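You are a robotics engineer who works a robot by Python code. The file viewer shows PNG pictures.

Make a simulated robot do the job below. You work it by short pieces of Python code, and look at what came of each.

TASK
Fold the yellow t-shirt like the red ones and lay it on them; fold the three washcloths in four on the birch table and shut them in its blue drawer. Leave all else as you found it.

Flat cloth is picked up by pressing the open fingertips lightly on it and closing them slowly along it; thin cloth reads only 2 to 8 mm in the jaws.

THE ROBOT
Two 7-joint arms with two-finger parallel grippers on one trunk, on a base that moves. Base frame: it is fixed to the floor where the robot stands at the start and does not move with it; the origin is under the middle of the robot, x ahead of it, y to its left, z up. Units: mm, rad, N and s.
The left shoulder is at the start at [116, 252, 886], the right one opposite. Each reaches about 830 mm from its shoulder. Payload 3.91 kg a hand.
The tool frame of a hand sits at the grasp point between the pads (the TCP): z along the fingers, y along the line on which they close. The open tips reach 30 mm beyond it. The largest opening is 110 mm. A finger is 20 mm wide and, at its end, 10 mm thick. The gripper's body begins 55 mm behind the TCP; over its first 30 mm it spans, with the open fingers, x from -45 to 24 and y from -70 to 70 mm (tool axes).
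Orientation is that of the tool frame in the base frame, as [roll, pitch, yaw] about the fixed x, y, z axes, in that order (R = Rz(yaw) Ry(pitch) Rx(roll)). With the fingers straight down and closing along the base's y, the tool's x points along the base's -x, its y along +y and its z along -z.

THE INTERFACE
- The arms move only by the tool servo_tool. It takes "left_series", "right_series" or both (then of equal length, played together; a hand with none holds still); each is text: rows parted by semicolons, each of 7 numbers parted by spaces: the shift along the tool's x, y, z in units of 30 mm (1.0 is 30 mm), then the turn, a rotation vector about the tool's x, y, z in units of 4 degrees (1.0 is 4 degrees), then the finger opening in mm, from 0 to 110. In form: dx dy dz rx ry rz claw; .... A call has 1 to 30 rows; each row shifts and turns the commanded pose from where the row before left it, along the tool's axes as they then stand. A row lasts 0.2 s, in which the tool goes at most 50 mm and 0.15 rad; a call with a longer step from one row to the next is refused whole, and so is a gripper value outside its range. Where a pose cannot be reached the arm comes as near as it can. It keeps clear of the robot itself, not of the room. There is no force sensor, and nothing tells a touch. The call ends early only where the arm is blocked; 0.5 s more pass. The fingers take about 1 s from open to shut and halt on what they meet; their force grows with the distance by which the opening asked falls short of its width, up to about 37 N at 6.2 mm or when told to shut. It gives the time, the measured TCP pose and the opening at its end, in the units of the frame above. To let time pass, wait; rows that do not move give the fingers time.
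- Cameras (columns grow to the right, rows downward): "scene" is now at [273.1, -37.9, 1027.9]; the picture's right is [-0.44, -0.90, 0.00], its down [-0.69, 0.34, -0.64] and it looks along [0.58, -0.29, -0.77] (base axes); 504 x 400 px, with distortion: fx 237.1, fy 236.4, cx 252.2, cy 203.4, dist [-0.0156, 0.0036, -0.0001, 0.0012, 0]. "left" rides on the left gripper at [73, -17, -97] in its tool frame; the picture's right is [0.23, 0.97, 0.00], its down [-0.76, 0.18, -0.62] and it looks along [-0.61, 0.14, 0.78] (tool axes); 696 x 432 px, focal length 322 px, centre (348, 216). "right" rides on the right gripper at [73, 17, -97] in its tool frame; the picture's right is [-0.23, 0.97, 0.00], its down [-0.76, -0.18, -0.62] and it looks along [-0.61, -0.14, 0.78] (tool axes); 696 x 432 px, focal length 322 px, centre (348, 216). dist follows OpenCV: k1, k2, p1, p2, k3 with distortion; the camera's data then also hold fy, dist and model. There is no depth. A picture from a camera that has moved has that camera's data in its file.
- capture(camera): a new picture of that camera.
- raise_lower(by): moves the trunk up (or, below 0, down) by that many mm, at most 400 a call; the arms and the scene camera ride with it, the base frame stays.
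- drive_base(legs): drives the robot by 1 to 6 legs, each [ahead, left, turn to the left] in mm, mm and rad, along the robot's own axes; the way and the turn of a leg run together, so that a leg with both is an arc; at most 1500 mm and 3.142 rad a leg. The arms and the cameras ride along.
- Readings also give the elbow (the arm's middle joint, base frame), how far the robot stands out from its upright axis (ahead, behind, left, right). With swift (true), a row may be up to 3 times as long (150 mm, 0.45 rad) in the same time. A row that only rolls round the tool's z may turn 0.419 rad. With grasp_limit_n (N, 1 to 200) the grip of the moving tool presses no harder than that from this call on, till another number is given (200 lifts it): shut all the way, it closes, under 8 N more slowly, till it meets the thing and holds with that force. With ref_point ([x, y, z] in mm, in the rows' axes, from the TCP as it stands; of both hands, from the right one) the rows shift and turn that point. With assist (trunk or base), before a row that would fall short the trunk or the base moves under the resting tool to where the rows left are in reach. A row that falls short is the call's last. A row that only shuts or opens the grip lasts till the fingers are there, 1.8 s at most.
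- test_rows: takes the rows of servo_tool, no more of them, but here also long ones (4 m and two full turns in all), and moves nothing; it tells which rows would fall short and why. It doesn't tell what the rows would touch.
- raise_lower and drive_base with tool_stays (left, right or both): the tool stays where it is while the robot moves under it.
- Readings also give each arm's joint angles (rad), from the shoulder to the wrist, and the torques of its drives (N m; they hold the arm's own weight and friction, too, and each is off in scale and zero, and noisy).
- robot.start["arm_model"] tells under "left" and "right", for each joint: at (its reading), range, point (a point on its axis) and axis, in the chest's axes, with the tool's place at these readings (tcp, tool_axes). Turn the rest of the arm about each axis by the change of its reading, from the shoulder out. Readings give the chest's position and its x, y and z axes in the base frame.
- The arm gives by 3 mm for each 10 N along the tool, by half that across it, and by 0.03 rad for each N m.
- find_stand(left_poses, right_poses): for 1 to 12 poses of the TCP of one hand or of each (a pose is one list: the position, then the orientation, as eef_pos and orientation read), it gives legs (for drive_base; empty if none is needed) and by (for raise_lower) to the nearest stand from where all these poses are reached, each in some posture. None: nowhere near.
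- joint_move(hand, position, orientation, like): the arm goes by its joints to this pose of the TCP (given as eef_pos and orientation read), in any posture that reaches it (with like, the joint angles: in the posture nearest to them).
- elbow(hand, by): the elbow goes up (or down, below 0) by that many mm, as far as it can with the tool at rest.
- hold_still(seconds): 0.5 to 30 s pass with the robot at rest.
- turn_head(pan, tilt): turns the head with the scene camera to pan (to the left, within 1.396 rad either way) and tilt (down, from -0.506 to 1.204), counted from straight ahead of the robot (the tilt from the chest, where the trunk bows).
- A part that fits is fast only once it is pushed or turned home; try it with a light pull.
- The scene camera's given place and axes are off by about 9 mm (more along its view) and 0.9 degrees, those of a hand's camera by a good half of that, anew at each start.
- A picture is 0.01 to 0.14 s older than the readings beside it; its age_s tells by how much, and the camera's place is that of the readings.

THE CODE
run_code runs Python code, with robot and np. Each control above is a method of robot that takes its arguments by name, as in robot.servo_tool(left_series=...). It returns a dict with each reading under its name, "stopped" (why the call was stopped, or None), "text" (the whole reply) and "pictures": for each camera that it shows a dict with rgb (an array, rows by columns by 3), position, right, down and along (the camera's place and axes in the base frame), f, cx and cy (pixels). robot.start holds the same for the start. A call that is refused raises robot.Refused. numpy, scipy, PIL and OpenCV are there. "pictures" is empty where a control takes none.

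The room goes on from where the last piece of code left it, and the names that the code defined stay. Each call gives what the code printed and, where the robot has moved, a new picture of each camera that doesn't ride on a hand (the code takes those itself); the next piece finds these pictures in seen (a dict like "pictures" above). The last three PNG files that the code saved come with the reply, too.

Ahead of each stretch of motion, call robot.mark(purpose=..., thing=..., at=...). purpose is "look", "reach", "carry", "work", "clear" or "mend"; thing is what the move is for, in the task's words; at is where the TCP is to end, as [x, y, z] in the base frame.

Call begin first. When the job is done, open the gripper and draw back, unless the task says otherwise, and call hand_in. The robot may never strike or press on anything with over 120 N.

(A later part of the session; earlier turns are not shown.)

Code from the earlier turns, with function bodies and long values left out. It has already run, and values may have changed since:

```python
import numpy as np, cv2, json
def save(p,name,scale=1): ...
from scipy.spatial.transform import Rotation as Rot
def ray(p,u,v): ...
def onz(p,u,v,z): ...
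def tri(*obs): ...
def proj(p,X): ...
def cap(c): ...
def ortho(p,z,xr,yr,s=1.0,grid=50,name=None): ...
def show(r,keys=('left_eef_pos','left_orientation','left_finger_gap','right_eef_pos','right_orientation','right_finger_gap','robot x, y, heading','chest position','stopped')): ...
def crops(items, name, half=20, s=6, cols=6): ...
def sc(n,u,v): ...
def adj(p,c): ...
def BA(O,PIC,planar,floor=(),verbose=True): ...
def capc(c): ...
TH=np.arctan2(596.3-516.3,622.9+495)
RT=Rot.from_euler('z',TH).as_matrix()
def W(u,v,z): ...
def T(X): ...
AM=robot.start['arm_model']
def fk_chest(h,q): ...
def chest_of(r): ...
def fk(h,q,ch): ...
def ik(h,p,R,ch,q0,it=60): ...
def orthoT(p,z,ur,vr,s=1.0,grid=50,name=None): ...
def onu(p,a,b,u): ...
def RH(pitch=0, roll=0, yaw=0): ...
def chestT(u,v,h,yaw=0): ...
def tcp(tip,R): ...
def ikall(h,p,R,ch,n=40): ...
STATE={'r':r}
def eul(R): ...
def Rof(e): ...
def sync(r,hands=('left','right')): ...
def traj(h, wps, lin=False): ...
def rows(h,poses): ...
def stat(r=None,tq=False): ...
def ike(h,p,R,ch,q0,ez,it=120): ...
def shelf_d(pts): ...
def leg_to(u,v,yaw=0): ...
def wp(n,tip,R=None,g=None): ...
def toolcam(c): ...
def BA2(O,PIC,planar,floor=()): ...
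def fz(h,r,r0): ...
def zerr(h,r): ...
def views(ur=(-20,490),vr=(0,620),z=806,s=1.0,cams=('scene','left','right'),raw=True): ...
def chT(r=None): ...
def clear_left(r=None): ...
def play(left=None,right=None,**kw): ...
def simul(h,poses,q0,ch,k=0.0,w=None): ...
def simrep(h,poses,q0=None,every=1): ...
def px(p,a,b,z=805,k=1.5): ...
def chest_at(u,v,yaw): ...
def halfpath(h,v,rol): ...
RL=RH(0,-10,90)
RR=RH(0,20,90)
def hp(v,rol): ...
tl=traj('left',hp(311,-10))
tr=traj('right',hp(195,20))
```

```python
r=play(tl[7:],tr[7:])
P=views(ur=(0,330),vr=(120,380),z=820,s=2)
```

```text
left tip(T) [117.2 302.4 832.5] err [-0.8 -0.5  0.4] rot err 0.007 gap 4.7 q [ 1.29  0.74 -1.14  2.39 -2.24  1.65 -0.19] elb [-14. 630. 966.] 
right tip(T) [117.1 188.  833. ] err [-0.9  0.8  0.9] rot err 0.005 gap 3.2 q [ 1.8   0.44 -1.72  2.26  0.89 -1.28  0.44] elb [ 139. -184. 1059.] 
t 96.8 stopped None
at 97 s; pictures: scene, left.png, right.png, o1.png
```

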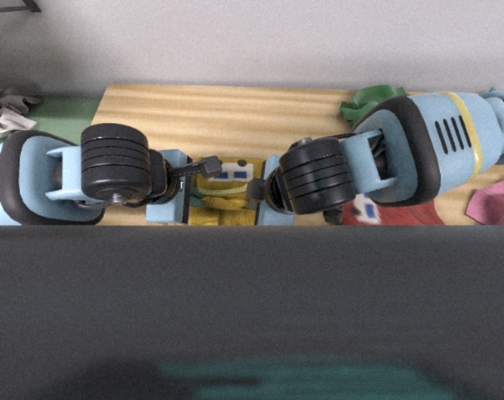

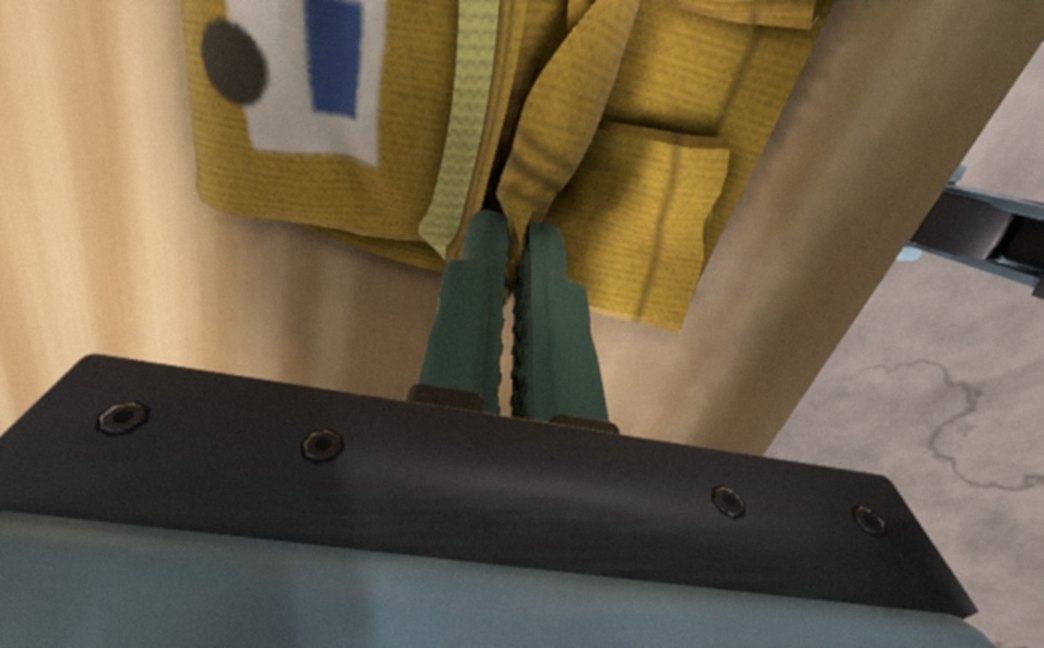

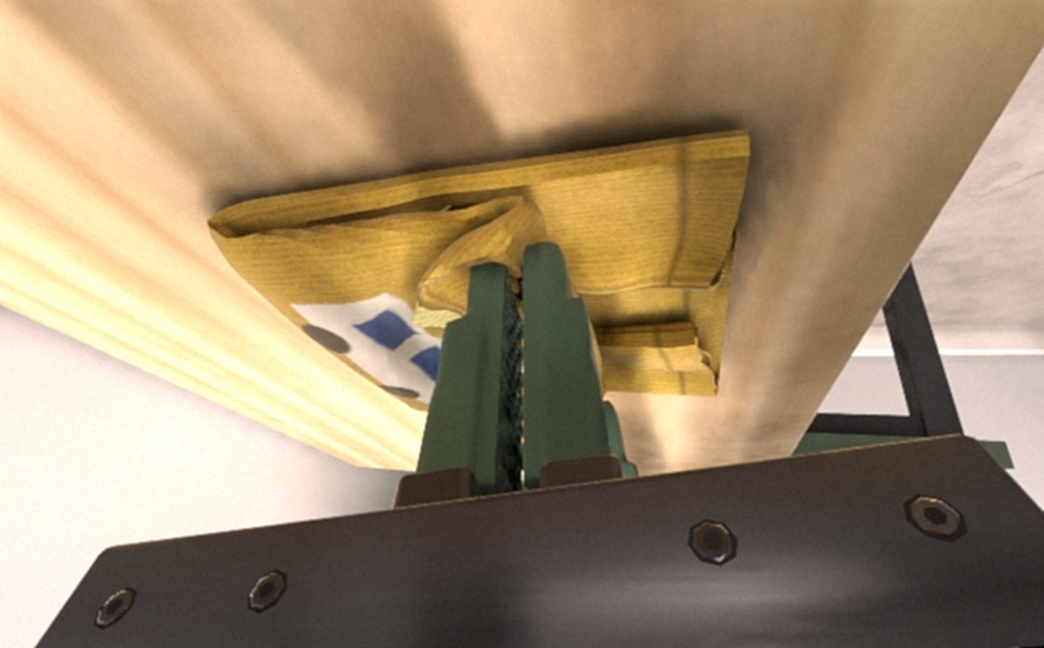

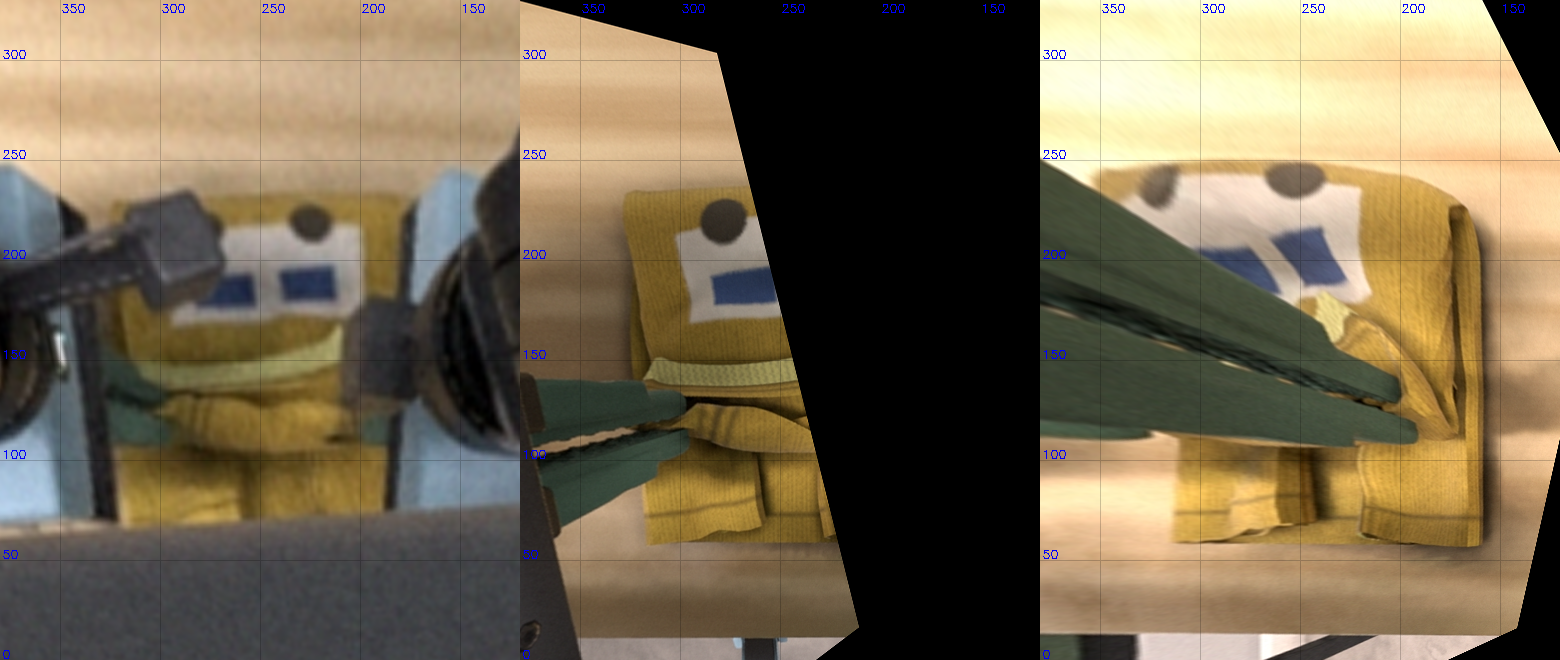

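```python
def hp(v,rol): return [wp(4,(56,v,832),RH(-4,rol,90),0),wp(2,(55,v,836),RH(-5,rol,90),26),wp(2,(62,v,875),RH(-4,rol,90),34),wp(4,(165,v+5,872),RH(0,rol,90),42)]
tl=traj('left',hp(301,-10));tr=traj('right',hp(185,20))
simrep('left',tl);simrep('right',tr);play(tl,tr,test=True)
```

```text
shelf [198, 198, 199, 199, 198, 196, 186, 175, 173, 168, 161, 155]
left end q [ 1.45  0.63 -1.03  2.08 -1.85  1.76 -0.36] elb [ 30. 605. 992.] min elbow z 963 max err 0.0 min margin [1.51 1.04 1.44 0.13 0.75 0.2  2.64]
right end q [ 1.88  0.47 -1.58  2.    1.4  -1.21  0.03] elb [ 143. -193. 1088.] min elbow z 1054 max err 0.0 min margin [1.08 0.85 0.86 0.24 1.46 0.76 2.61]
every row is in reach
at 97 s; pictures: scene
```

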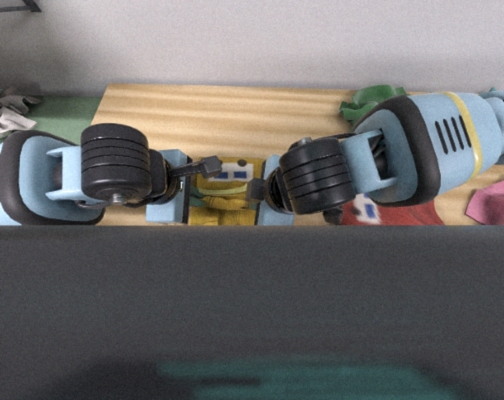

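```python
robot.mark(purpose="work",thing="yellow t-shirt",at=tl[-1][0].tolist())
r=play(tl,tr)
P=views(ur=(-40,300),vr=(120,380),z=822,s=2)
```

```text
left tip(T) [164.5 307.3 872.9] err [-0.6  1.4  0.9] rot err 0.005 gap 42.4 q [ 1.5   0.66 -1.09  2.08 -1.82  1.71 -0.35] elb [  32.  611. 1005.] 
right tip(T) [164.1 191.  873.1] err [-0.9  0.8  1.1] rot err 0.002 gap 41.9 q [ 1.89  0.46 -1.58  2.    1.41 -1.2   0.03] elb [ 144. -193. 1090.] 
t 99.9 stopped None
at 100 s; pictures: scene, left.png, right.png, o1.png
```

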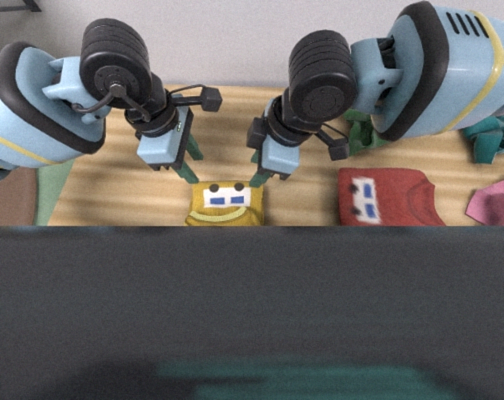

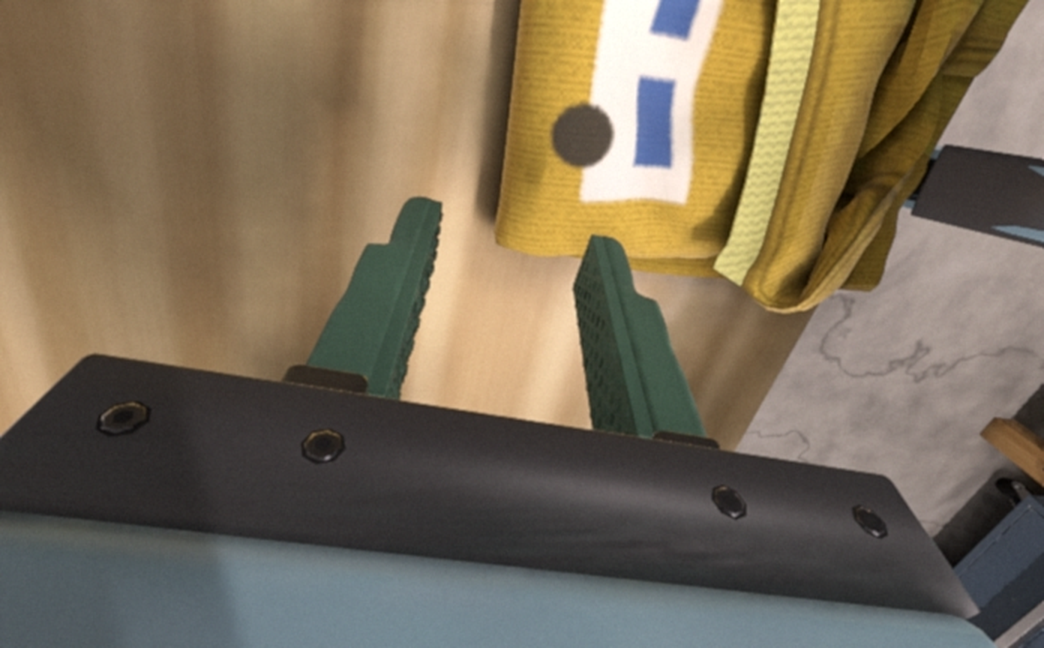

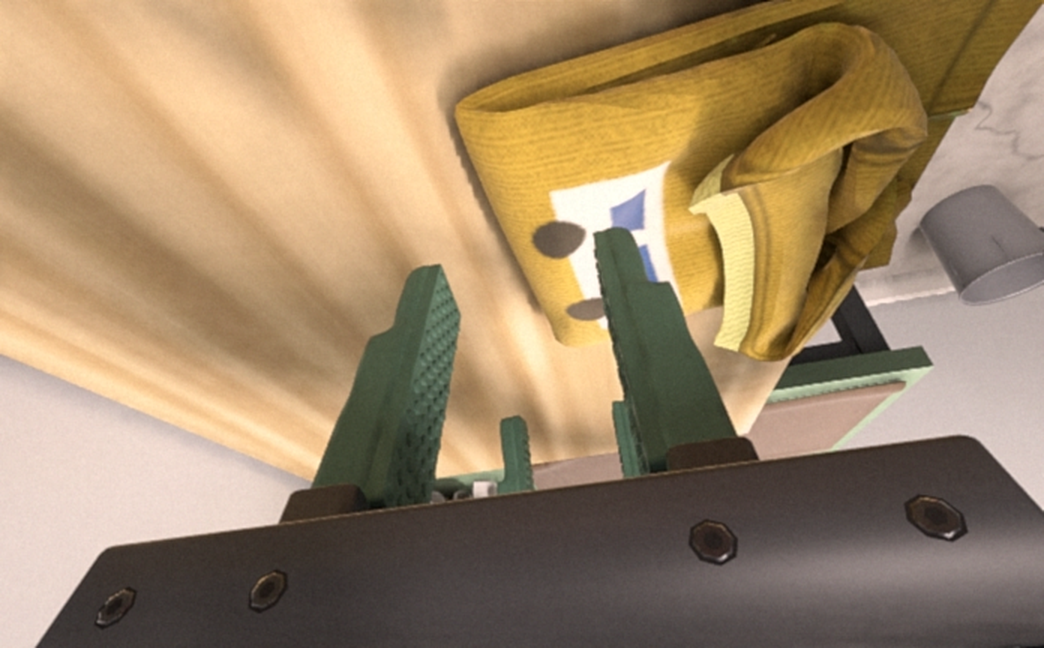

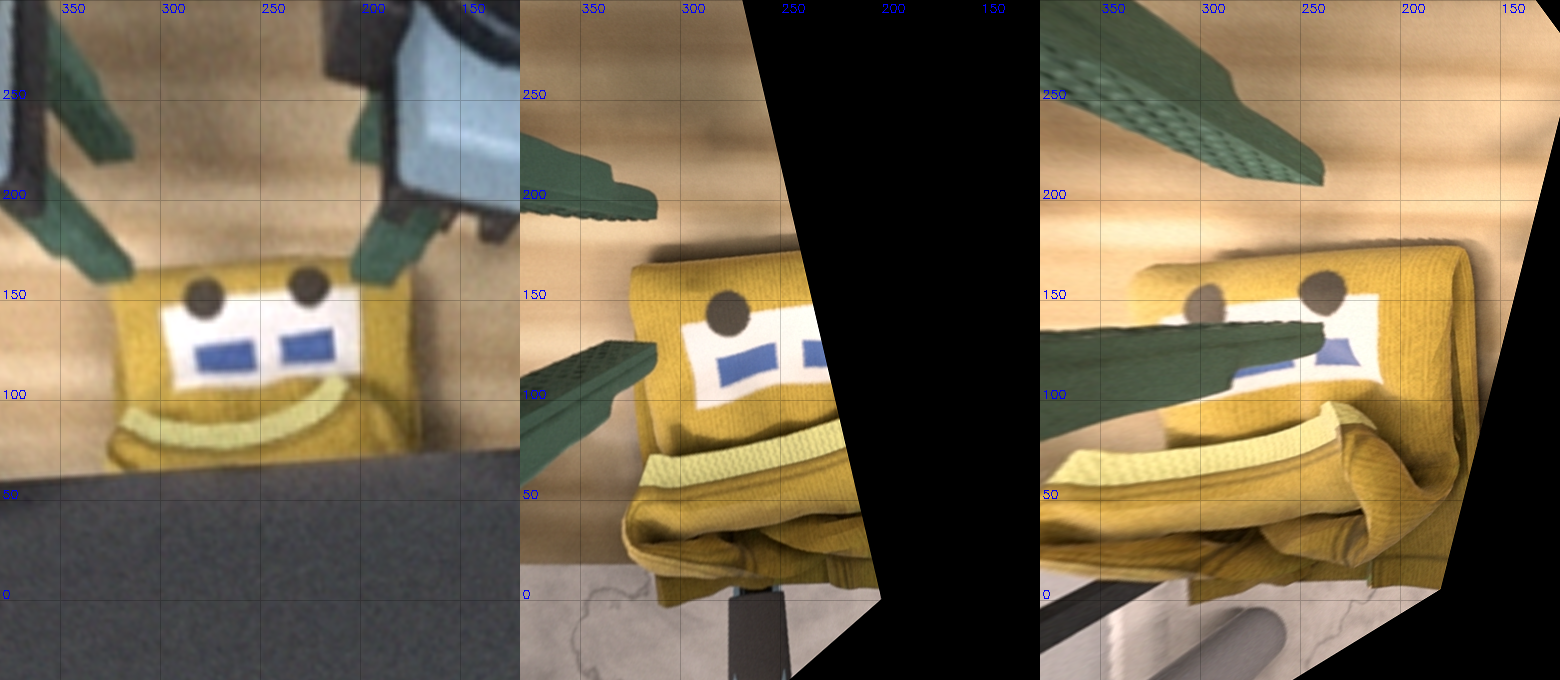

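```python
def RX(a): return Rot.from_euler('x',a,degrees=True).as_matrix()
def RY(a): return Rot.from_euler('y',a,degrees=True).as_matrix()
def RZ(a): return Rot.from_euler('z',a,degrees=True).as_matrix()
RD=np.diag([-1.,1,-1])
SPL={'left':-10,'right':16}
def pair(h,n,M,psi,tau,g,s=54):
    R=RZ(psi)@RY(-tau)@RX(SPL[h])@RZ(90)@RD
    tip=np.array(M,float)+RZ(psi)@np.array([0,s if h=='left' else -s,0])
    return wp(n,tip,R,g)
def carrypath(h):
    return [pair(h,6,(175,248,850),4,-42,40),pair(h,3,(150,248,822),4,-42,40),pair(h,3,(160,248,813),4,-42,0),
     pair(h,4,(135,240,920),8,-20,0),pair(h,5,(130,170,1045),30,-5,0),pair(h,6,(130,0,1065),70,-5,0),pair(h,5,(129,-165,1045),90,-10,0),
     pair(h,4,(129,-110,985),90,-25,0),pair(h,4,(129,-35,910),90,-38,0),pair(h,3,(129,8,858),90,-45,0)]
for st in [(-252,85,0.0),(-252,60,-0.1),(-270,40,0),(-252,0,0.0),(-252,85,-0.2),(-270,60,-0.3)]:
    ch=chest_at(*st);print(st)
    for h in('left','right'):
        t=traj(h,carrypath(h));o=simul(h,t,r[h+'_joint angles'],ch,k=0.1);rg=np.array(AM[h]['range'])
        print('  ',h,'err',[round(x[2]) for x in o[5::3]],'margin',np.min([np.minimum(x[0]-rg[:,0],rg[:,1]-x[0]) for x in o[5:]],0).round(2),'shelf',min(round(shelf_d(x[1])) for x in o[5:]))
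```

```text
(-252, 85, 0.0)
   left err [0, 0, 0, 0, 0, 0, 0, 0, 0, 0, 0, 0, 0] margin [0.49 0.   0.91 0.19 0.39 0.15 0.78] shelf 126
   right err [0, 0, 0, 0, 0, 0, 0, 0, 4, 1, 0, 0, 1] margin [0.7  0.25 0.61 0.72 0.86 0.   0.98] shelf 506
(-252, 60, -0.1)
   left err [0, 0, 0, 0, 0, 0, 0, 0, 0, 0, 0, 0, 0] margin [0.52 0.17 0.93 0.07 0.33 0.15 0.72] shelf 134
   right err [150, 204, 184, 353, 0, 0, 0, 0, 2, 0, 0, 1, 3] margin [0.69 0.   0.57 0.   0.67 0.   0.94] shelf 506
(-270, 40, 0)
   left err [0, 0, 0, 0, 0, 0, 0, 0, 0, 0, 0, 0, 0] margin [0.52 0.14 0.94 0.16 0.49 0.09 0.88] shelf 163
   right err [32, 140, 103, 0, 0, 0, 0, 0, 3, 1, 0, 1, 4] margin [0.72 0.   0.57 0.   0.89 0.   1.02] shelf 445
(-252, 0, 0.0)
   left err [0, 0, 0, 0, 0, 0, 0, 0, 0, 0, 0, 0, 0] margin [0.52 0.25 0.96 0.05 0.49 0.07 0.85] shelf 179
   right err [79, 182, 143, 3, 0, 0, 0, 0, 0, 0, 0, 1, 5] margin [0.25 0.   0.3  0.   0.   0.   0.94] shelf 506
(-252, 85, -0.2)
   left err [0, 0, 0, 0, 0, 0, 0, 0, 0, 0, 0, 0, 0] margin [0.53 0.2  0.93 0.04 0.25 0.2  0.63] shelf 106
   right err [174, 225, 198, 98, 0, 0, 0, 0, 2, 0, 0, 1, 4] margin [0.71 0.   0.56 0.   0.92 0.   0.84] shelf 440
(-270, 60, -0.3)
   left err [0, 0, 0, 0, 0, 0, 0, 0, 0, 0, 0, 0, 20] margin [0.59 0.39 0.98 0.   0.24 0.19 0.64] shelf 134
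   right err [257, 109, 134, 411, 448, 416, 424, 393, 827, 0, 0, 0, 95] margin [0.   0.   0.57 0.   0.   0.   0.  ] shelf 575
at 100 s; pictures: none, as the robot has not moved
```

```python
print('left corner',tri((P['left'],497/1.5,243/1.5),(P['right'],560/1.5,345/1.5))[0],T(tri((P['left'],497/1.5,243/1.5),(P['right'],560/1.5,345/1.5))[0]))
print('wheel L',T(tri((P['left'],582/1.5,134/1.5),(P['right'],588/1.5,308/1.5),(P['scene'],214,187.5))[0]),'wheel R',T(tri((P['right'],559/1.5,239/1.5),(P['scene'],239,186.5))[0]))
SPL={'left':-12,'right':12}
def carrypath(h):
    return [pair(h,6,(175,247,850),4,-40,40),pair(h,3,(150,247,822),4,-40,40),pair(h,3,(160,247,813),4,-40,0),
     pair(h,4,(130,240,915),8,-15,0),pair(h,5,(125,175,1025),30,0,0),pair(h,6,(127,10,1040),70,-5,0),pair(h,5,(129,-160,1030),90,-18,0),
     pair(h,4,(129,-110,980),90,-27,0),pair(h,4,(129,-35,908),90,-35,0),pair(h,3,(129,0,858),90,-40,0)]
for st in [(-250,85,0.0),(-245,70,0.03),(-240,60,0.0)]:
    ch=chest_at(*st);print(st)
    for h in('left','right'):
        t=traj(h,carrypath(h));o=simul(h,t,r[h+'_joint angles'],ch,k=0.1);rg=np.array(AM[h]['range'])
        print('  ',h,'err',[round(x[2]) for x in o[5::3]],'margin',np.min([np.minimum(x[0]-rg[:,0],rg[:,1]-x[0]) for x in o[5:]],0).round(2),'shelf',min(round(shelf_d(x[1])) for x in o[5:]))
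        print('      elbow z',[round(x[1][3][2]) for x in o[5::3]],'q6',[round(x[0][5],2) for x in o[5::3]])
```

```text
left corner [703.5 333.5 826.4] [166.04155234 322.47048376 826.4       ]
wheel L [145.67989299 274.70205456 835.1       ] wheel R [151.67211868 223.94485574 833.9       ]
(-250, 85, 0.0)
   left err [0, 0, 0, 0, 0, 0, 0, 0, 0, 0, 0, 0, 0] margin [0.57 0.09 0.91 0.12 0.39 0.19 0.76] shelf 127
      elbow z [1040, 1040, 1043, 1090, 1130, 1173, 1212, 1245, 1248, 1234, 1197, 1122, 1031] q6 [np.float64(1.81), np.float64(1.71), np.float64(1.69), np.float64(1.53), np.float64(1.53), np.float64(1.58), np.float64(1.55), np.float64(1.49), np.float64(1.39), np.float64(1.27), np.float64(1.17), np.float64(1.15), np.float64(1.13)]
   right err [0, 0, 0, 0, 0, 0, 0, 0, 2, 1, 0, 0, 0] margin [0.66 0.22 0.66 0.66 0.93 0.   1.07] shelf 497
      elbow z [1043, 1017, 1015, 1051, 1116, 1155, 1162, 1170, 1184, 1206, 1194, 1168, 1134] q6 [np.float64(-1.76), np.float64(-1.71), np.float64(-1.73), np.float64(-1.61), np.float64(-1.61), np.float64(-1.66), np.float64(-1.76), np.float64(-1.89), np.float64(-2.01), np.float64(-2.01), np.float64(-1.99), np.float64(-1.96), np.float64(-1.96)]
(-245, 70, 0.03)
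   left err [0, 0, 0, 0, 0, 0, 0, 0, 0, 0, 0, 0, 0] margin [0.57 0.1  0.92 0.12 0.4  0.18 0.77] shelf 137
      elbow z [1042, 1042, 1045, 1092, 1131, 1172, 1211, 1245, 1250, 1235, 1197, 1120, 1030] q6 [np.float64(1.83), np.float64(1.72), np.float64(1.7), np.float64(1.54), np.float64(1.54), np.float64(1.58), np.float64(1.55), np.float64(1.49), np.float64(1.38), np.float64(1.26), np.float64(1.17), np.float64(1.15), np.float64(1.12)]
   right err [0, 0, 0, 0, 0, 0, 0, 0, 2, 1, 0, 0, 0] margin [0.67 0.24 0.67 0.62 0.92 0.   1.13] shelf 497
      elbow z [1041, 1015, 1013, 1051, 1116, 1156, 1162, 1169, 1182, 1204, 1193, 1168, 1133] q6 [np.float64(-1.74), np.float64(-1.69), np.float64(-1.71), np.float64(-1.6), np.float64(-1.6), np.float64(-1.65), np.float64(-1.76), np.float64(-1.88), np.float64(-2.01), np.float64(-2.01), np.float64(-1.99), np.float64(-1.96), np.float64(-1.95)]
(-240, 60, 0.0)
   left err [0, 0, 0, 0, 0, 0, 0, 0, 0, 0, 0, 0, 0] margin [0.58 0.15 0.92 0.07 0.37 0.18 0.73] shelf 137
      elbow z [1042, 1042, 1044, 1091, 1127, 1165, 1205, 1242, 1250, 1236, 1195, 1116, 1025] q6 [np.float64(1.83), np.float64(1.72), np.float64(1.7), np.float64(1.55), np.float64(1.55), np.float64(1.6), np.float64(1.57), np.float64(1.5), np.float64(1.4), np.float64(1.28), np.float64(1.19), np.float64(1.18), np.float64(1.15)]
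   right err [0, 0, 0, 0, 0, 0, 0, 0, 1, 1, 0, 0, 0] margin [0.68 0.15 0.67 0.64 0.92 0.   1.15] shelf 497
      elbow z [1044, 1017, 1016, 1050, 1116, 1156, 1164, 1171, 1183, 1205, 1194, 1168, 1131] q6 [np.float64(-1.75), np.float64(-1.7), np.float64(-1.72), np.float64(-1.61), np.float64(-1.61), np.float64(-1.65), np.float64(-1.75), np.float64(-1.88), np.float64(-2.01), np.float64(-2.01), np.float64(-1.98), np.float64(-1.96), np.float64(-1.96)]
at 100 s; pictures: none, as the robot has not moved
```

```python
def onv(p,a,b,v,k=1.5):
    o,d=ray(p,(a+.5)/k-.5,(b+.5)/k-.5);o=T(o);d=d@RT;return (o+d*(v-o[1])/d[1]).round(0)
print(T(P['left']['position']))
for pt in[(925,180),(1040,200)]: print([onv(P['left'],*pt,v) for v in(150,140)])
def laypath(h):
    return [pair(h,6,(127,10,1040),70,-5,0),pair(h,5,(129,-160,1030),90,-18,0),
     pair(h,4,(129,-110,980),90,-27,0),pair(h,4,(129,-35,908),90,-35,0),pair(h,3,(129,0,858),90,-40,0)]
for st in [(-270,30,0.2),(-290,20,0.35),(-300,40,0.45),(-280,70,0.3),(-260,70,0.15)]:
    ch=chest_at(*st);print(st)
    for h in('left','right'):
        t=traj(h,laypath(h));o=simul(h,t,r[h+'_joint angles'],ch,k=0.1);rg=np.array(AM[h]['range'])
        print('  ',h,'err',[round(x[2]) for x in o[5::3]],'margin',np.min([np.minimum(x[0]-rg[:,0],rg[:,1]-x[0]) for x in o[5:]],0).round(2),'shelf',min(round(shelf_d(x[1])) for x in o[5:]))
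```

```text
[ 178.02464514  258.3961841  1013.04155656]
[array([5238.,  150., 6555.]), array([5704.,  140., 7066.])]
[array([66314.,   150., 56549.]), array([72415.,   140., 61673.])]
(-270, 30, 0.2)
   left err [0, 0, 0, 0, 0, 0] margin [0.66 0.07 0.94 0.31 0.61 0.37 1.04] shelf 259
   right err [0, 2, 3, 0, 0, 0] margin [0.67 0.52 0.69 0.58 0.91 0.   1.24] shelf 522
(-290, 20, 0.35)
   left err [0, 0, 3, 0, 0, 0] margin [0.65 0.   0.92 0.48 0.8  0.4  1.25] shelf 291
   right err [0, 5, 7, 0, 0, 0] margin [0.64 0.71 0.7  0.52 0.9  0.   1.27] shelf 522
(-300, 40, 0.45)
   left err [0, 60, 86, 0, 0, 0] margin [0.57 0.   0.88 0.64 0.9  0.43 1.36] shelf 306
   right err [0, 12, 17, 3, 0, 0] margin [0.62 0.92 0.71 0.45 0.88 0.   1.24] shelf 522
(-280, 70, 0.3)
   left err [0, 30, 58, 0, 0, 0] margin [0.59 0.   0.89 0.49 0.68 0.41 1.12] shelf 262
   right err [0, 8, 10, 0, 0, 0] margin [0.61 0.79 0.68 0.49 0.89 0.   1.17] shelf 522
(-260, 70, 0.15)
   left err [0, 0, 0, 0, 0, 0] margin [0.64 0.   0.92 0.31 0.52 0.37 0.93] shelf 245
   right err [0, 3, 3, 0, 0, 0] margin [0.65 0.58 0.67 0.56 0.9  0.   1.16] shelf 522
at 100 s; pictures: none, as the robot has not moved
```

```python
def carrypath(h):
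    return [pair(h,6,(175,247,850),4,-40,40),pair(h,3,(150,247,822),4,-40,40),pair(h,3,(160,247,813),4,-40,0),
     pair(h,4,(130,240,915),8,-15,0),pair(h,5,(120,175,1025),30,0,0),pair(h,6,(120,10,1036),70,-3,0),pair(h,5,(129,-160,1028),90,-12,0),
     pair(h,4,(129,-110,980),90,-22,0),pair(h,4,(129,-35,908),90,-32,0),pair(h,3,(129,0,858),90,-38,0)]
for spl in[(-20,3),(-24,0)]:
  SPL={'left':spl[0],'right':spl[1]}
  for st in [(-255,80,0.0),(-258,60,0.05),(-250,50,0.0)]:
    ch=chest_at(*st);print(spl,st)
    for h in('left','right'):
        t=traj(h,carrypath(h));o=simul(h,t,r[h+'_joint angles'],ch,k=0.05);rg=np.array(AM[h]['range'])
        print('  ',h,'err',max([round(x[2]) for x in o[5:]]),'margin',np.min([np.minimum(x[0]-rg[:,0],rg[:,1]-x[0]) for x in o[5:]],0).round(2),'shelf',min(round(shelf_d(x[1])) for x in o[5:]))
```

```text
(-20, 3) (-255, 80, 0.0)
   left err 0 margin [0.6  0.01 0.77 0.03 0.22 0.2  0.6 ] shelf 133
   right err 0 margin [0.79 0.   0.7  0.39 0.98 0.01 1.08] shelf 468
(-20, 3) (-258, 60, 0.05)
   left err 0 margin [0.6  0.03 0.79 0.07 0.25 0.16 0.67] shelf 151
   right err 6 margin [0.8  0.   0.71 0.33 0.99 0.01 1.14] shelf 468
(-20, 3) (-250, 50, 0.0)
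   left err 2 margin [0.6  0.09 0.78 0.   0.2  0.18 0.61] shelf 150
   right err 544 margin [0.   0.   0.69 0.   1.02 0.   0.  ] shelf 503
(-24, 0) (-255, 80, 0.0)
   left err 4 margin [0.6  0.   0.73 0.   0.14 0.24 0.53] shelf 132
   right err 52 margin [0.78 0.   0.69 0.23 1.02 0.04 1.09] shelf 456
(-24, 0) (-258, 60, 0.05)
   left err 0 margin [0.6  0.01 0.75 0.02 0.15 0.19 0.6 ] shelf 151
   right err 976 margin [0. 0. 0. 0. 0. 0. 0.] shelf 556
(-24, 0) (-250, 50, 0.0)
   left err 17 margin [0.61 0.07 0.73 0.   0.1  0.21 0.54] shelf 150
   right err 1009 margin [0. 0. 0. 0. 0. 0. 0.] shelf 571
at 100 s; pictures: none, as the robot has not moved
```

```python
def chest_at(u,v,yaw,h=250):
    c,C=chestT(u,v,h,yaw);return W(*c),RT@C
SPL={'left':-14,'right':10}
def pinchpath(h): return [pair(h,6,(175,247,850),4,-40,40),pair(h,3,(150,247,822),4,-40,40),pair(h,3,(160,247,813),4,-40,0),pair(h,4,(130,235,935),8,-10,0)]
def laypath(h):
    return [pair(h,6,(125,150,1036),20,-3,0),pair(h,6,(125,10,1036),70,-5,0),pair(h,5,(129,-160,1028),90,-15,0),
     pair(h,4,(129,-110,980),90,-24,0),pair(h,4,(129,-35,908),90,-33,0),pair(h,3,(129,0,858),90,-38,0)]
def chk(path,st,k=0.05):
    ch=chest_at(*st);s=str(st)
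    for h in('left','right'):
        t=traj(h,path(h));o=simul(h,t,r[h+'_joint angles'],ch,k=k);rg=np.array(AM[h]['range'])
        s+='\n   %s err %d margin %s shelf %d'%(h,max([x[2] for x in o[5:]]),np.min([np.minimum(x[0]-rg[:,0],rg[:,1]-x[0]) for x in o[5:]],0).round(2),min(shelf_d(x[1]) for x in o[5:]))
    print(s)
for st in[(-252,155,0.06,250),(-252,120,0.03,250)]: chk(pinchpath,st)
for st in[(-245,40,0.05,350),(-240,60,0.05,350),(-240,20,0.1,350),(-255,30,0.05,250)]: chk(laypath,st)
```

```text
(-252, 155, 0.06, 250)
   left err 0 margin [1.1  0.91 1.17 0.37 1.44 0.19 2.44] shelf 97
   right err 0 margin [1.03 0.54 1.07 0.64 0.87 0.3  2.52] shelf 495
(-252, 120, 0.03, 250)
   left err 0 margin [1.14 1.03 1.19 0.33 1.46 0.17 2.4 ] shelf 116
   right err 0 margin [1.04 0.38 1.08 0.76 0.89 0.28 2.49] shelf 495
(-245, 40, 0.05, 350)
   left err 0 margin [1.12 0.13 0.83 0.15 0.23 0.31 0.92] shelf 184
   right err 0 margin [1.01 0.31 0.66 0.62 1.11 0.14 1.14] shelf 526
(-240, 60, 0.05, 350)
   left err 0 margin [1.11 0.07 0.81 0.17 0.2  0.31 0.89] shelf 167
   right err 0 margin [1.01 0.38 0.66 0.58 1.11 0.13 1.12] shelf 526
(-240, 20, 0.1, 350)
   left err 0 margin [1.13 0.14 0.83 0.16 0.26 0.32 0.96] shelf 203
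   right err 0 margin [1.02 0.32 0.67 0.57 1.11 0.14 1.22] shelf 526
(-255, 30, 0.05, 250)
   left err 0 margin [0.66 0.16 0.87 0.13 0.42 0.26 0.82] shelf 174
   right err 1 margin [0.74 0.34 0.71 0.64 0.97 0.   1.2 ] shelf 526
at 100 s; pictures: none, as the robot has not moved
```

```python
def pinchpath(h): return [pair(h,6,(175,247,850),4,-40,40),pair(h,3,(150,247,822),4,-40,40),pair(h,3,(160,247,813),4,-40,0),pair(h,4,(130,225,935),10,-10,0)]
for s in[(-240,45,0.14),(-235,30,0.18),(-240,60,0.1)]:
    chk(pinchpath,(*s,250));chk(laypath,(*s,350))
```

```text
(-240, 45, 0.14, 250)
   left err 0 margin [1.11 1.01 1.14 0.37 1.5  0.09 2.23] shelf 163
   right err 0 margin [1.05 0.34 1.12 0.81 0.92 0.33 2.58] shelf 497
(-240, 45, 0.14, 350)
   left err 0 margin [1.11 0.04 0.81 0.22 0.28 0.34 0.97] shelf 192
   right err 0 margin [1.03 0.46 0.67 0.51 1.1  0.13 1.2 ] shelf 526
(-235, 30, 0.18, 250)
   left err 0 margin [1.1  0.98 1.12 0.4  1.51 0.07 2.19] shelf 173
   right err 0 margin [1.05 0.36 1.13 0.8  0.92 0.35 2.62] shelf 497
(-235, 30, 0.18, 350)
   left err 0 margin [1.11 0.04 0.81 0.22 0.31 0.35 0.99] shelf 206
   right err 0 margin [1.03 0.47 0.68 0.46 1.1  0.13 1.27] shelf 526
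(-240, 60, 0.1, 250)
   left err 0 margin [1.13 1.05 1.17 0.33 1.49 0.11 2.28] shelf 151
   right err 0 margin [1.05 0.32 1.11 0.81 0.92 0.31 2.56] shelf 497
(-240, 60, 0.1, 350)
   left err 0 margin [1.11 0.03 0.8  0.21 0.24 0.33 0.93] shelf 176
   right err 0 margin [1.02 0.45 0.67 0.53 1.1  0.13 1.15] shelf 526
at 100 s; pictures: none, as the robot has not moved
```

```python
robot.mark(purpose="reach",thing="yellow t-shirt",at=W(190,247,870).tolist())
r=robot.drive_base(legs=[leg_to(-248,32,0.12)],tool_stays='both');sync(r);stat(r)
print(T([*r['robot x, y, heading'][:2],0]),r['robot x, y, heading'][2]-TH)
tl=traj('left',[pair('left',6,(180,247,850),4,-40,38)]);tr=traj('right',[pair('right',6,(180,247,850),4,-40,38)])
simrep('left',tl);simrep('right',tr);play(tl,tr,test=True)
```

```text
left tip(T) [164.7 305.2 872.2] err [0. 0. 0.] rot err 0.0 gap 42.4 q [ 1.46  0.91 -1.    2.05 -1.73  1.66 -0.67] elb [ -48.  558. 1027.] 
right tip(T) [164.8 188.9 872.9] err [0. 0. 0.] rot err 0.0 gap 41.9 q [ 1.89  0.16 -1.58  1.75  1.37 -1.22  0.16] elb [ 180. -194. 1087.] 
t 103.4 stopped None
[-243.94526878   34.70138098    0.        ] 0.12055903744682259
shelf [194, 194, 196, 200, 206, 213]
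left end q [ 1.55  0.61 -1.12  1.33 -1.35  2.01 -0.75] elb [  26.  487. 1011.] min elbow z 1011 max err 1.7 min margin [1.42 1.01 1.45 0.57 1.21 0.   2.25]
right end q [ 1.78 -0.18 -1.49  0.74  1.98 -1.7  -0.52] elb [ 148.  -85. 1055.] min elbow z 1055 max err 0.0 min margin [1.09 0.22 1.   0.7  0.88 0.3  2.48]
every row is in reach
at 103 s; pictures: scene
```

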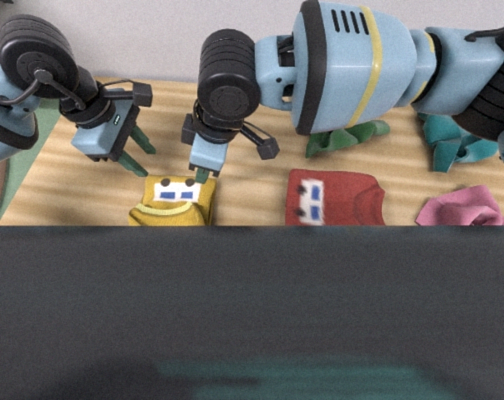

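```python
r=robot.elbow(hand='left',by=70);STATE['r']=r
r=play(tl,tr);print(clear_left())
P=views(ur=(-40,300),vr=(120,380),z=822,s=2)
```

```text
left tip(T) [176.5 300.4 850.1] err [ 0.3 -0.4  0.1] rot err 0.002 gap 37.4 q [ 1.76  0.65 -1.48  1.33 -1.15  1.83 -0.81] elb [  36.  500. 1060.] 
right tip(T) [183.2 193.1 849.7] err [-0.5  0.  -0.3] rot err 0.005 gap 38.2 q [ 1.76 -0.18 -1.46  0.74  1.94 -1.72 -0.51] elb [ 146.  -84. 1052.] 
t 106.7 stopped None
186
at 107 s; pictures: scene, left.png, right.png, o1.png
```

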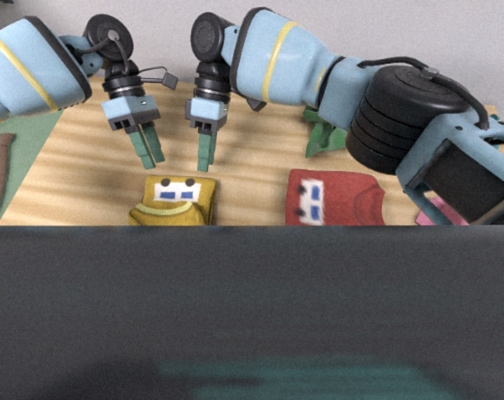

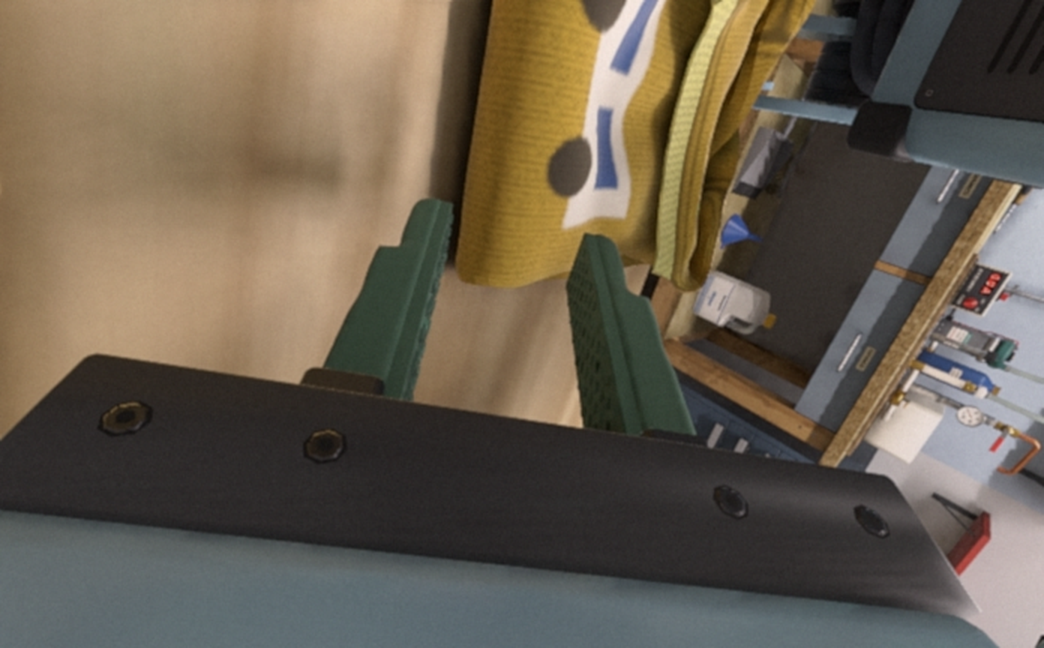

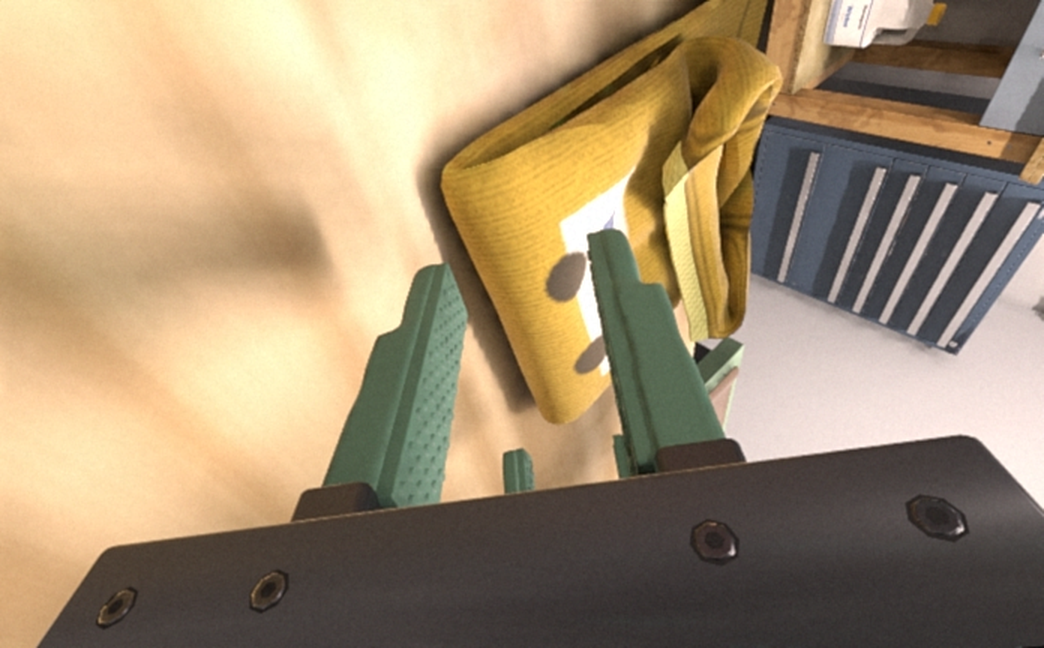

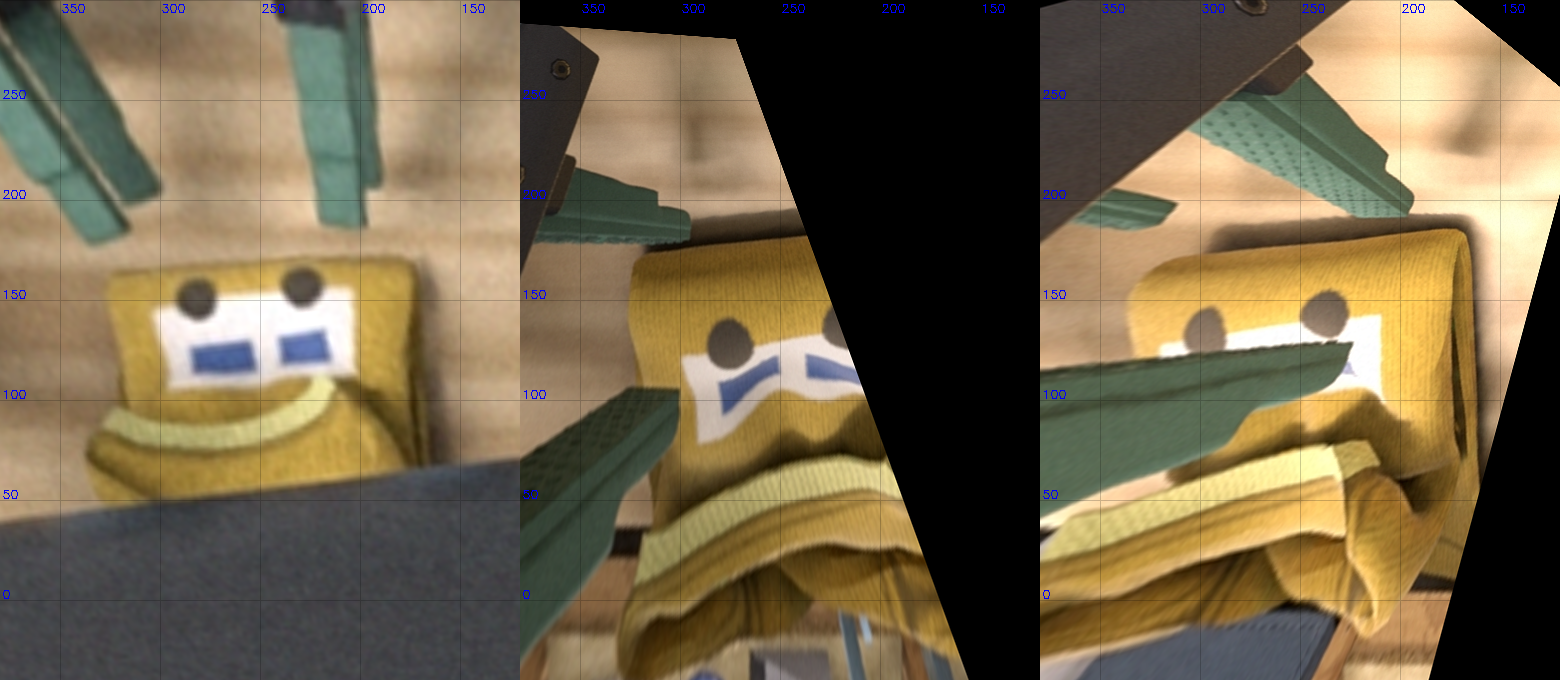

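```python
def pz(h,n,u,z,g,tau=-46): return pair(h,n,(u,247,z+(1.0 if h=='left' else 0)),4,tau,g)
def pp(h): return [pz(h,3,172,835,28),pz(h,3,156,820.5,28)]
tl=traj('left',pp('left'));tr=traj('right',pp('right'))
play(tl,tr,test=True)
robot.mark(purpose="reach",thing="yellow t-shirt",at=tl[-1][0].tolist())
r=play(tl,tr)
save(capc('left'),'left.png',1.5);save(capc('right'),'right.png',1.5)
```

```text
every row is in reach
left tip(T) [154.6 301.1 823.1] err [2.1 0.5 1.8] rot err 0.009 gap 28.4 q [ 1.72  0.65 -1.55  1.3  -1.1   1.83 -0.83] elb [  34.  497. 1049.] 
right tip(T) [160.5 193.1 820.8] err [0.7 0.  0.4] rot err 0.002 gap 28.1 q [ 1.68 -0.21 -1.45  0.67  1.96 -1.74 -0.54] elb [ 135.  -76. 1029.] 
t 108.2 stopped None
at 108 s; pictures: scene, left.png, right.png
```

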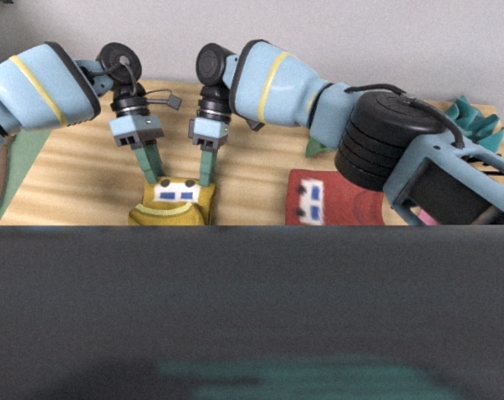

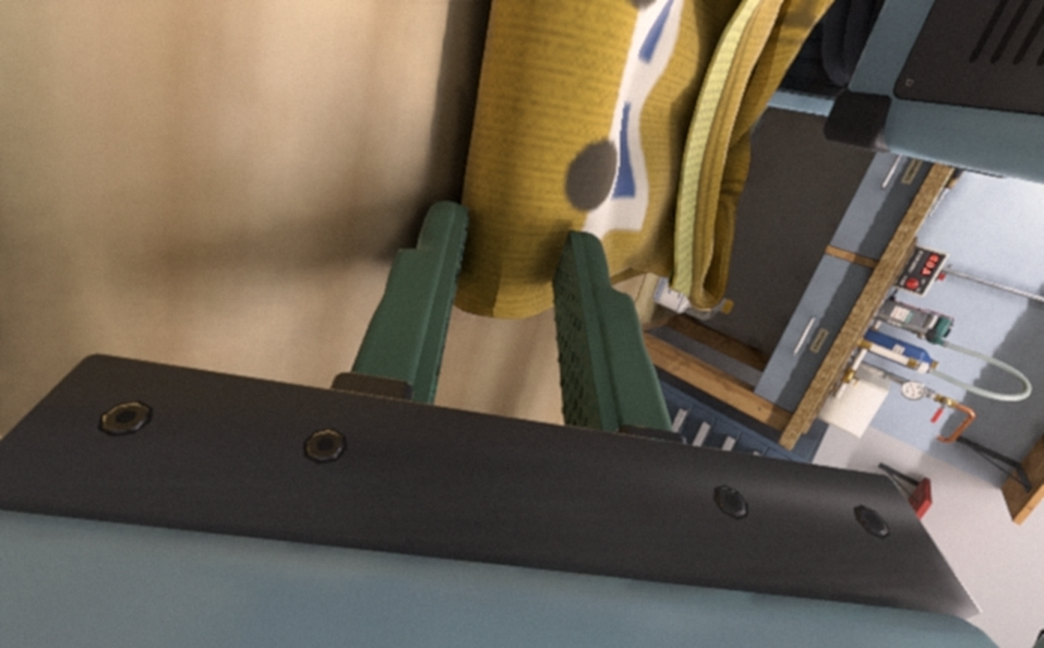

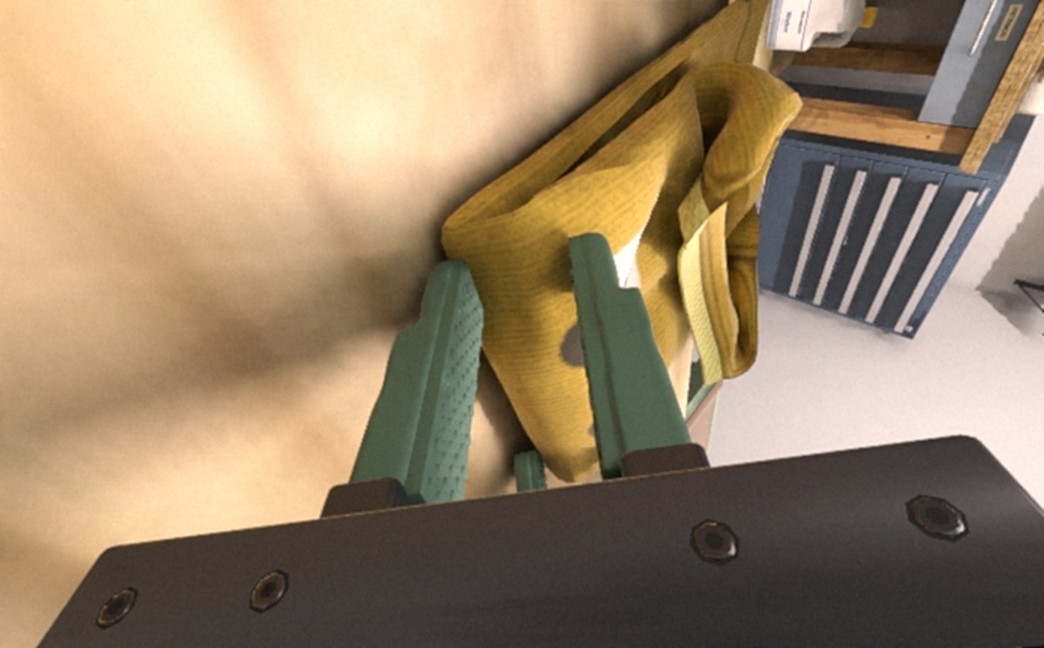

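```python
def pp(h): return [pz(h,1,153.5,820.8,28),pz(h,4,158,814.8,8),pz(h,1,158.5,814,0),pz(h,1,158.5,814,0)]
robot.mark(purpose="reach",thing="yellow t-shirt",at=tl[-1][0].tolist())
r=play(traj('left',pp('left'),lin=True),traj('right',pp('right'),lin=True))
save(capc('left'),'left.png',1.5);save(capc('right'),'right.png',1.5)
```

```text
left tip(T) [154.5 301.2 816.1] err [-0.3  0.4  1. ] rot err 0.005 gap 7.9 q [ 1.71  0.63 -1.56  1.27 -1.1   1.83 -0.85] elb [  35.  493. 1044.] 
right tip(T) [162.3 193.1 814.2] err [ 0.1 -0.1  0.2] rot err 0.003 gap 4.7 q [ 1.68 -0.23 -1.45  0.62  1.94 -1.74 -0.57] elb [ 131.  -71. 1027.] 
t 114.8 stopped None
at 115 s; pictures: scene, left.png, right.png
```

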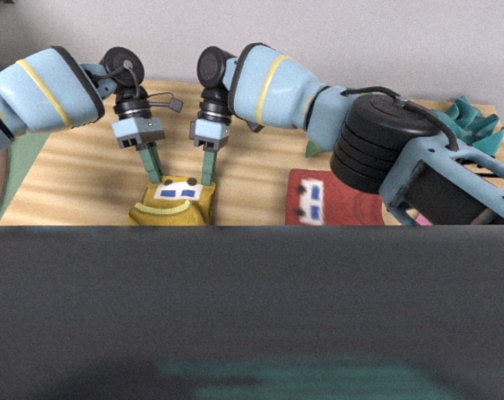

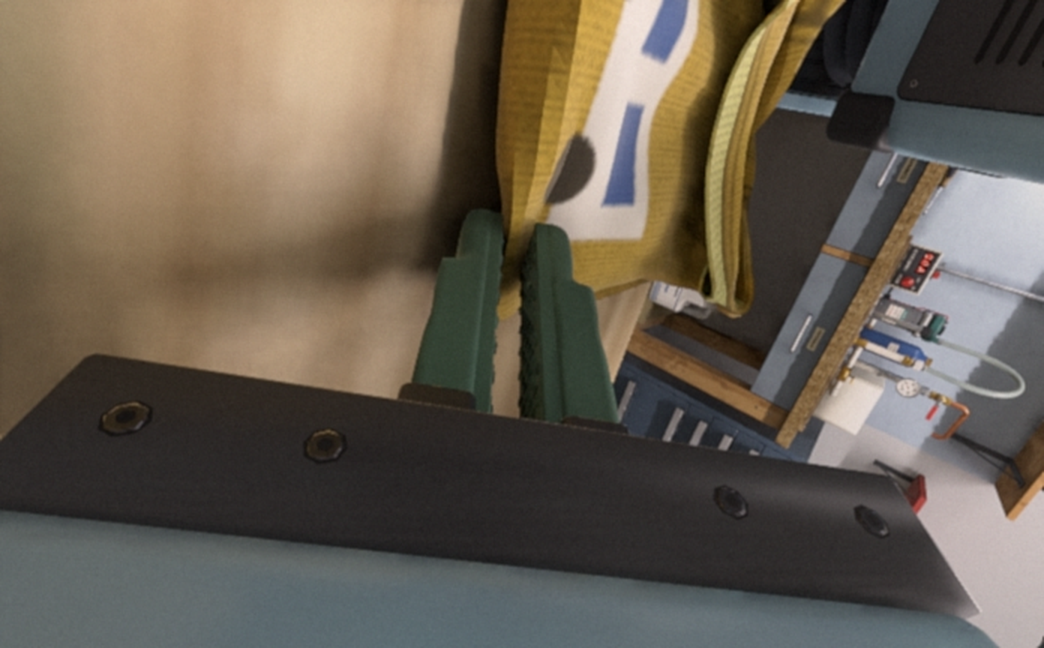

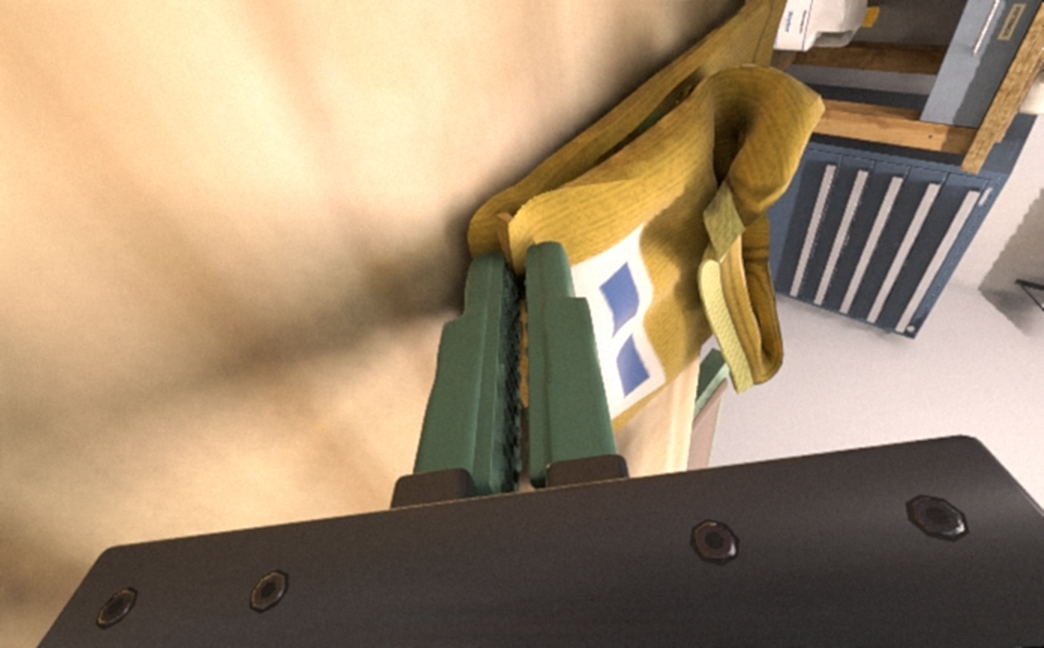

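```python
def pp(h): return [pair(h,3,(156,245,860),5,-34,0),pair(h,4,(140,222,938),12,-8,0)]
tl=traj('left',pp('left'));tr=traj('right',pp('right'))
simrep('left',tl);simrep('right',tr);play(tl,tr,test=True)
robot.mark(purpose="carry",thing="yellow t-shirt",at=W(129,0,885).tolist())
r=play(tl,tr)
save(capc('left'),'left.png',1.5);save(capc('right'),'right.png',1.5);save(capc('scene'),'scene.png',2)
```

```text
shelf [187, 178, 170, 165, 166, 172, 182]
left end q [ 1.94  1.   -1.41  2.13 -1.36  1.48 -0.34] elb [ -42.  576. 1121.] min elbow z 1054 max err 0.0 min margin [1.03 1.08 1.03 0.38 1.5  0.21 2.19]
right end q [ 1.98  0.08 -1.46  1.61  1.68 -1.53 -0.12] elb [ 180. -169. 1121.] min elbow z 1033 max err 0.0 min margin [0.99 0.23 1.11 0.74 0.93 0.3  2.51]
every row is in reach
left tip(T) [128.7 275.2 938.7] err [-0.2  0.4  0.7] rot err 0.005 gap 7.3 q [ 1.96  1.   -1.42  2.14 -1.36  1.47 -0.33] elb [ -43.  577. 1122.] 
right tip(T) [151.5 168.5 937.9] err [ 0.2 -0.7 -0.1] rot err 0.005 gap 4.3 q [ 2.01  0.09 -1.49  1.61  1.7  -1.5  -0.12] elb [ 181. -170. 1128.] 
t 116.7 stopped None
at 119 s; pictures: scene, left.png, right.png, scene.png
```

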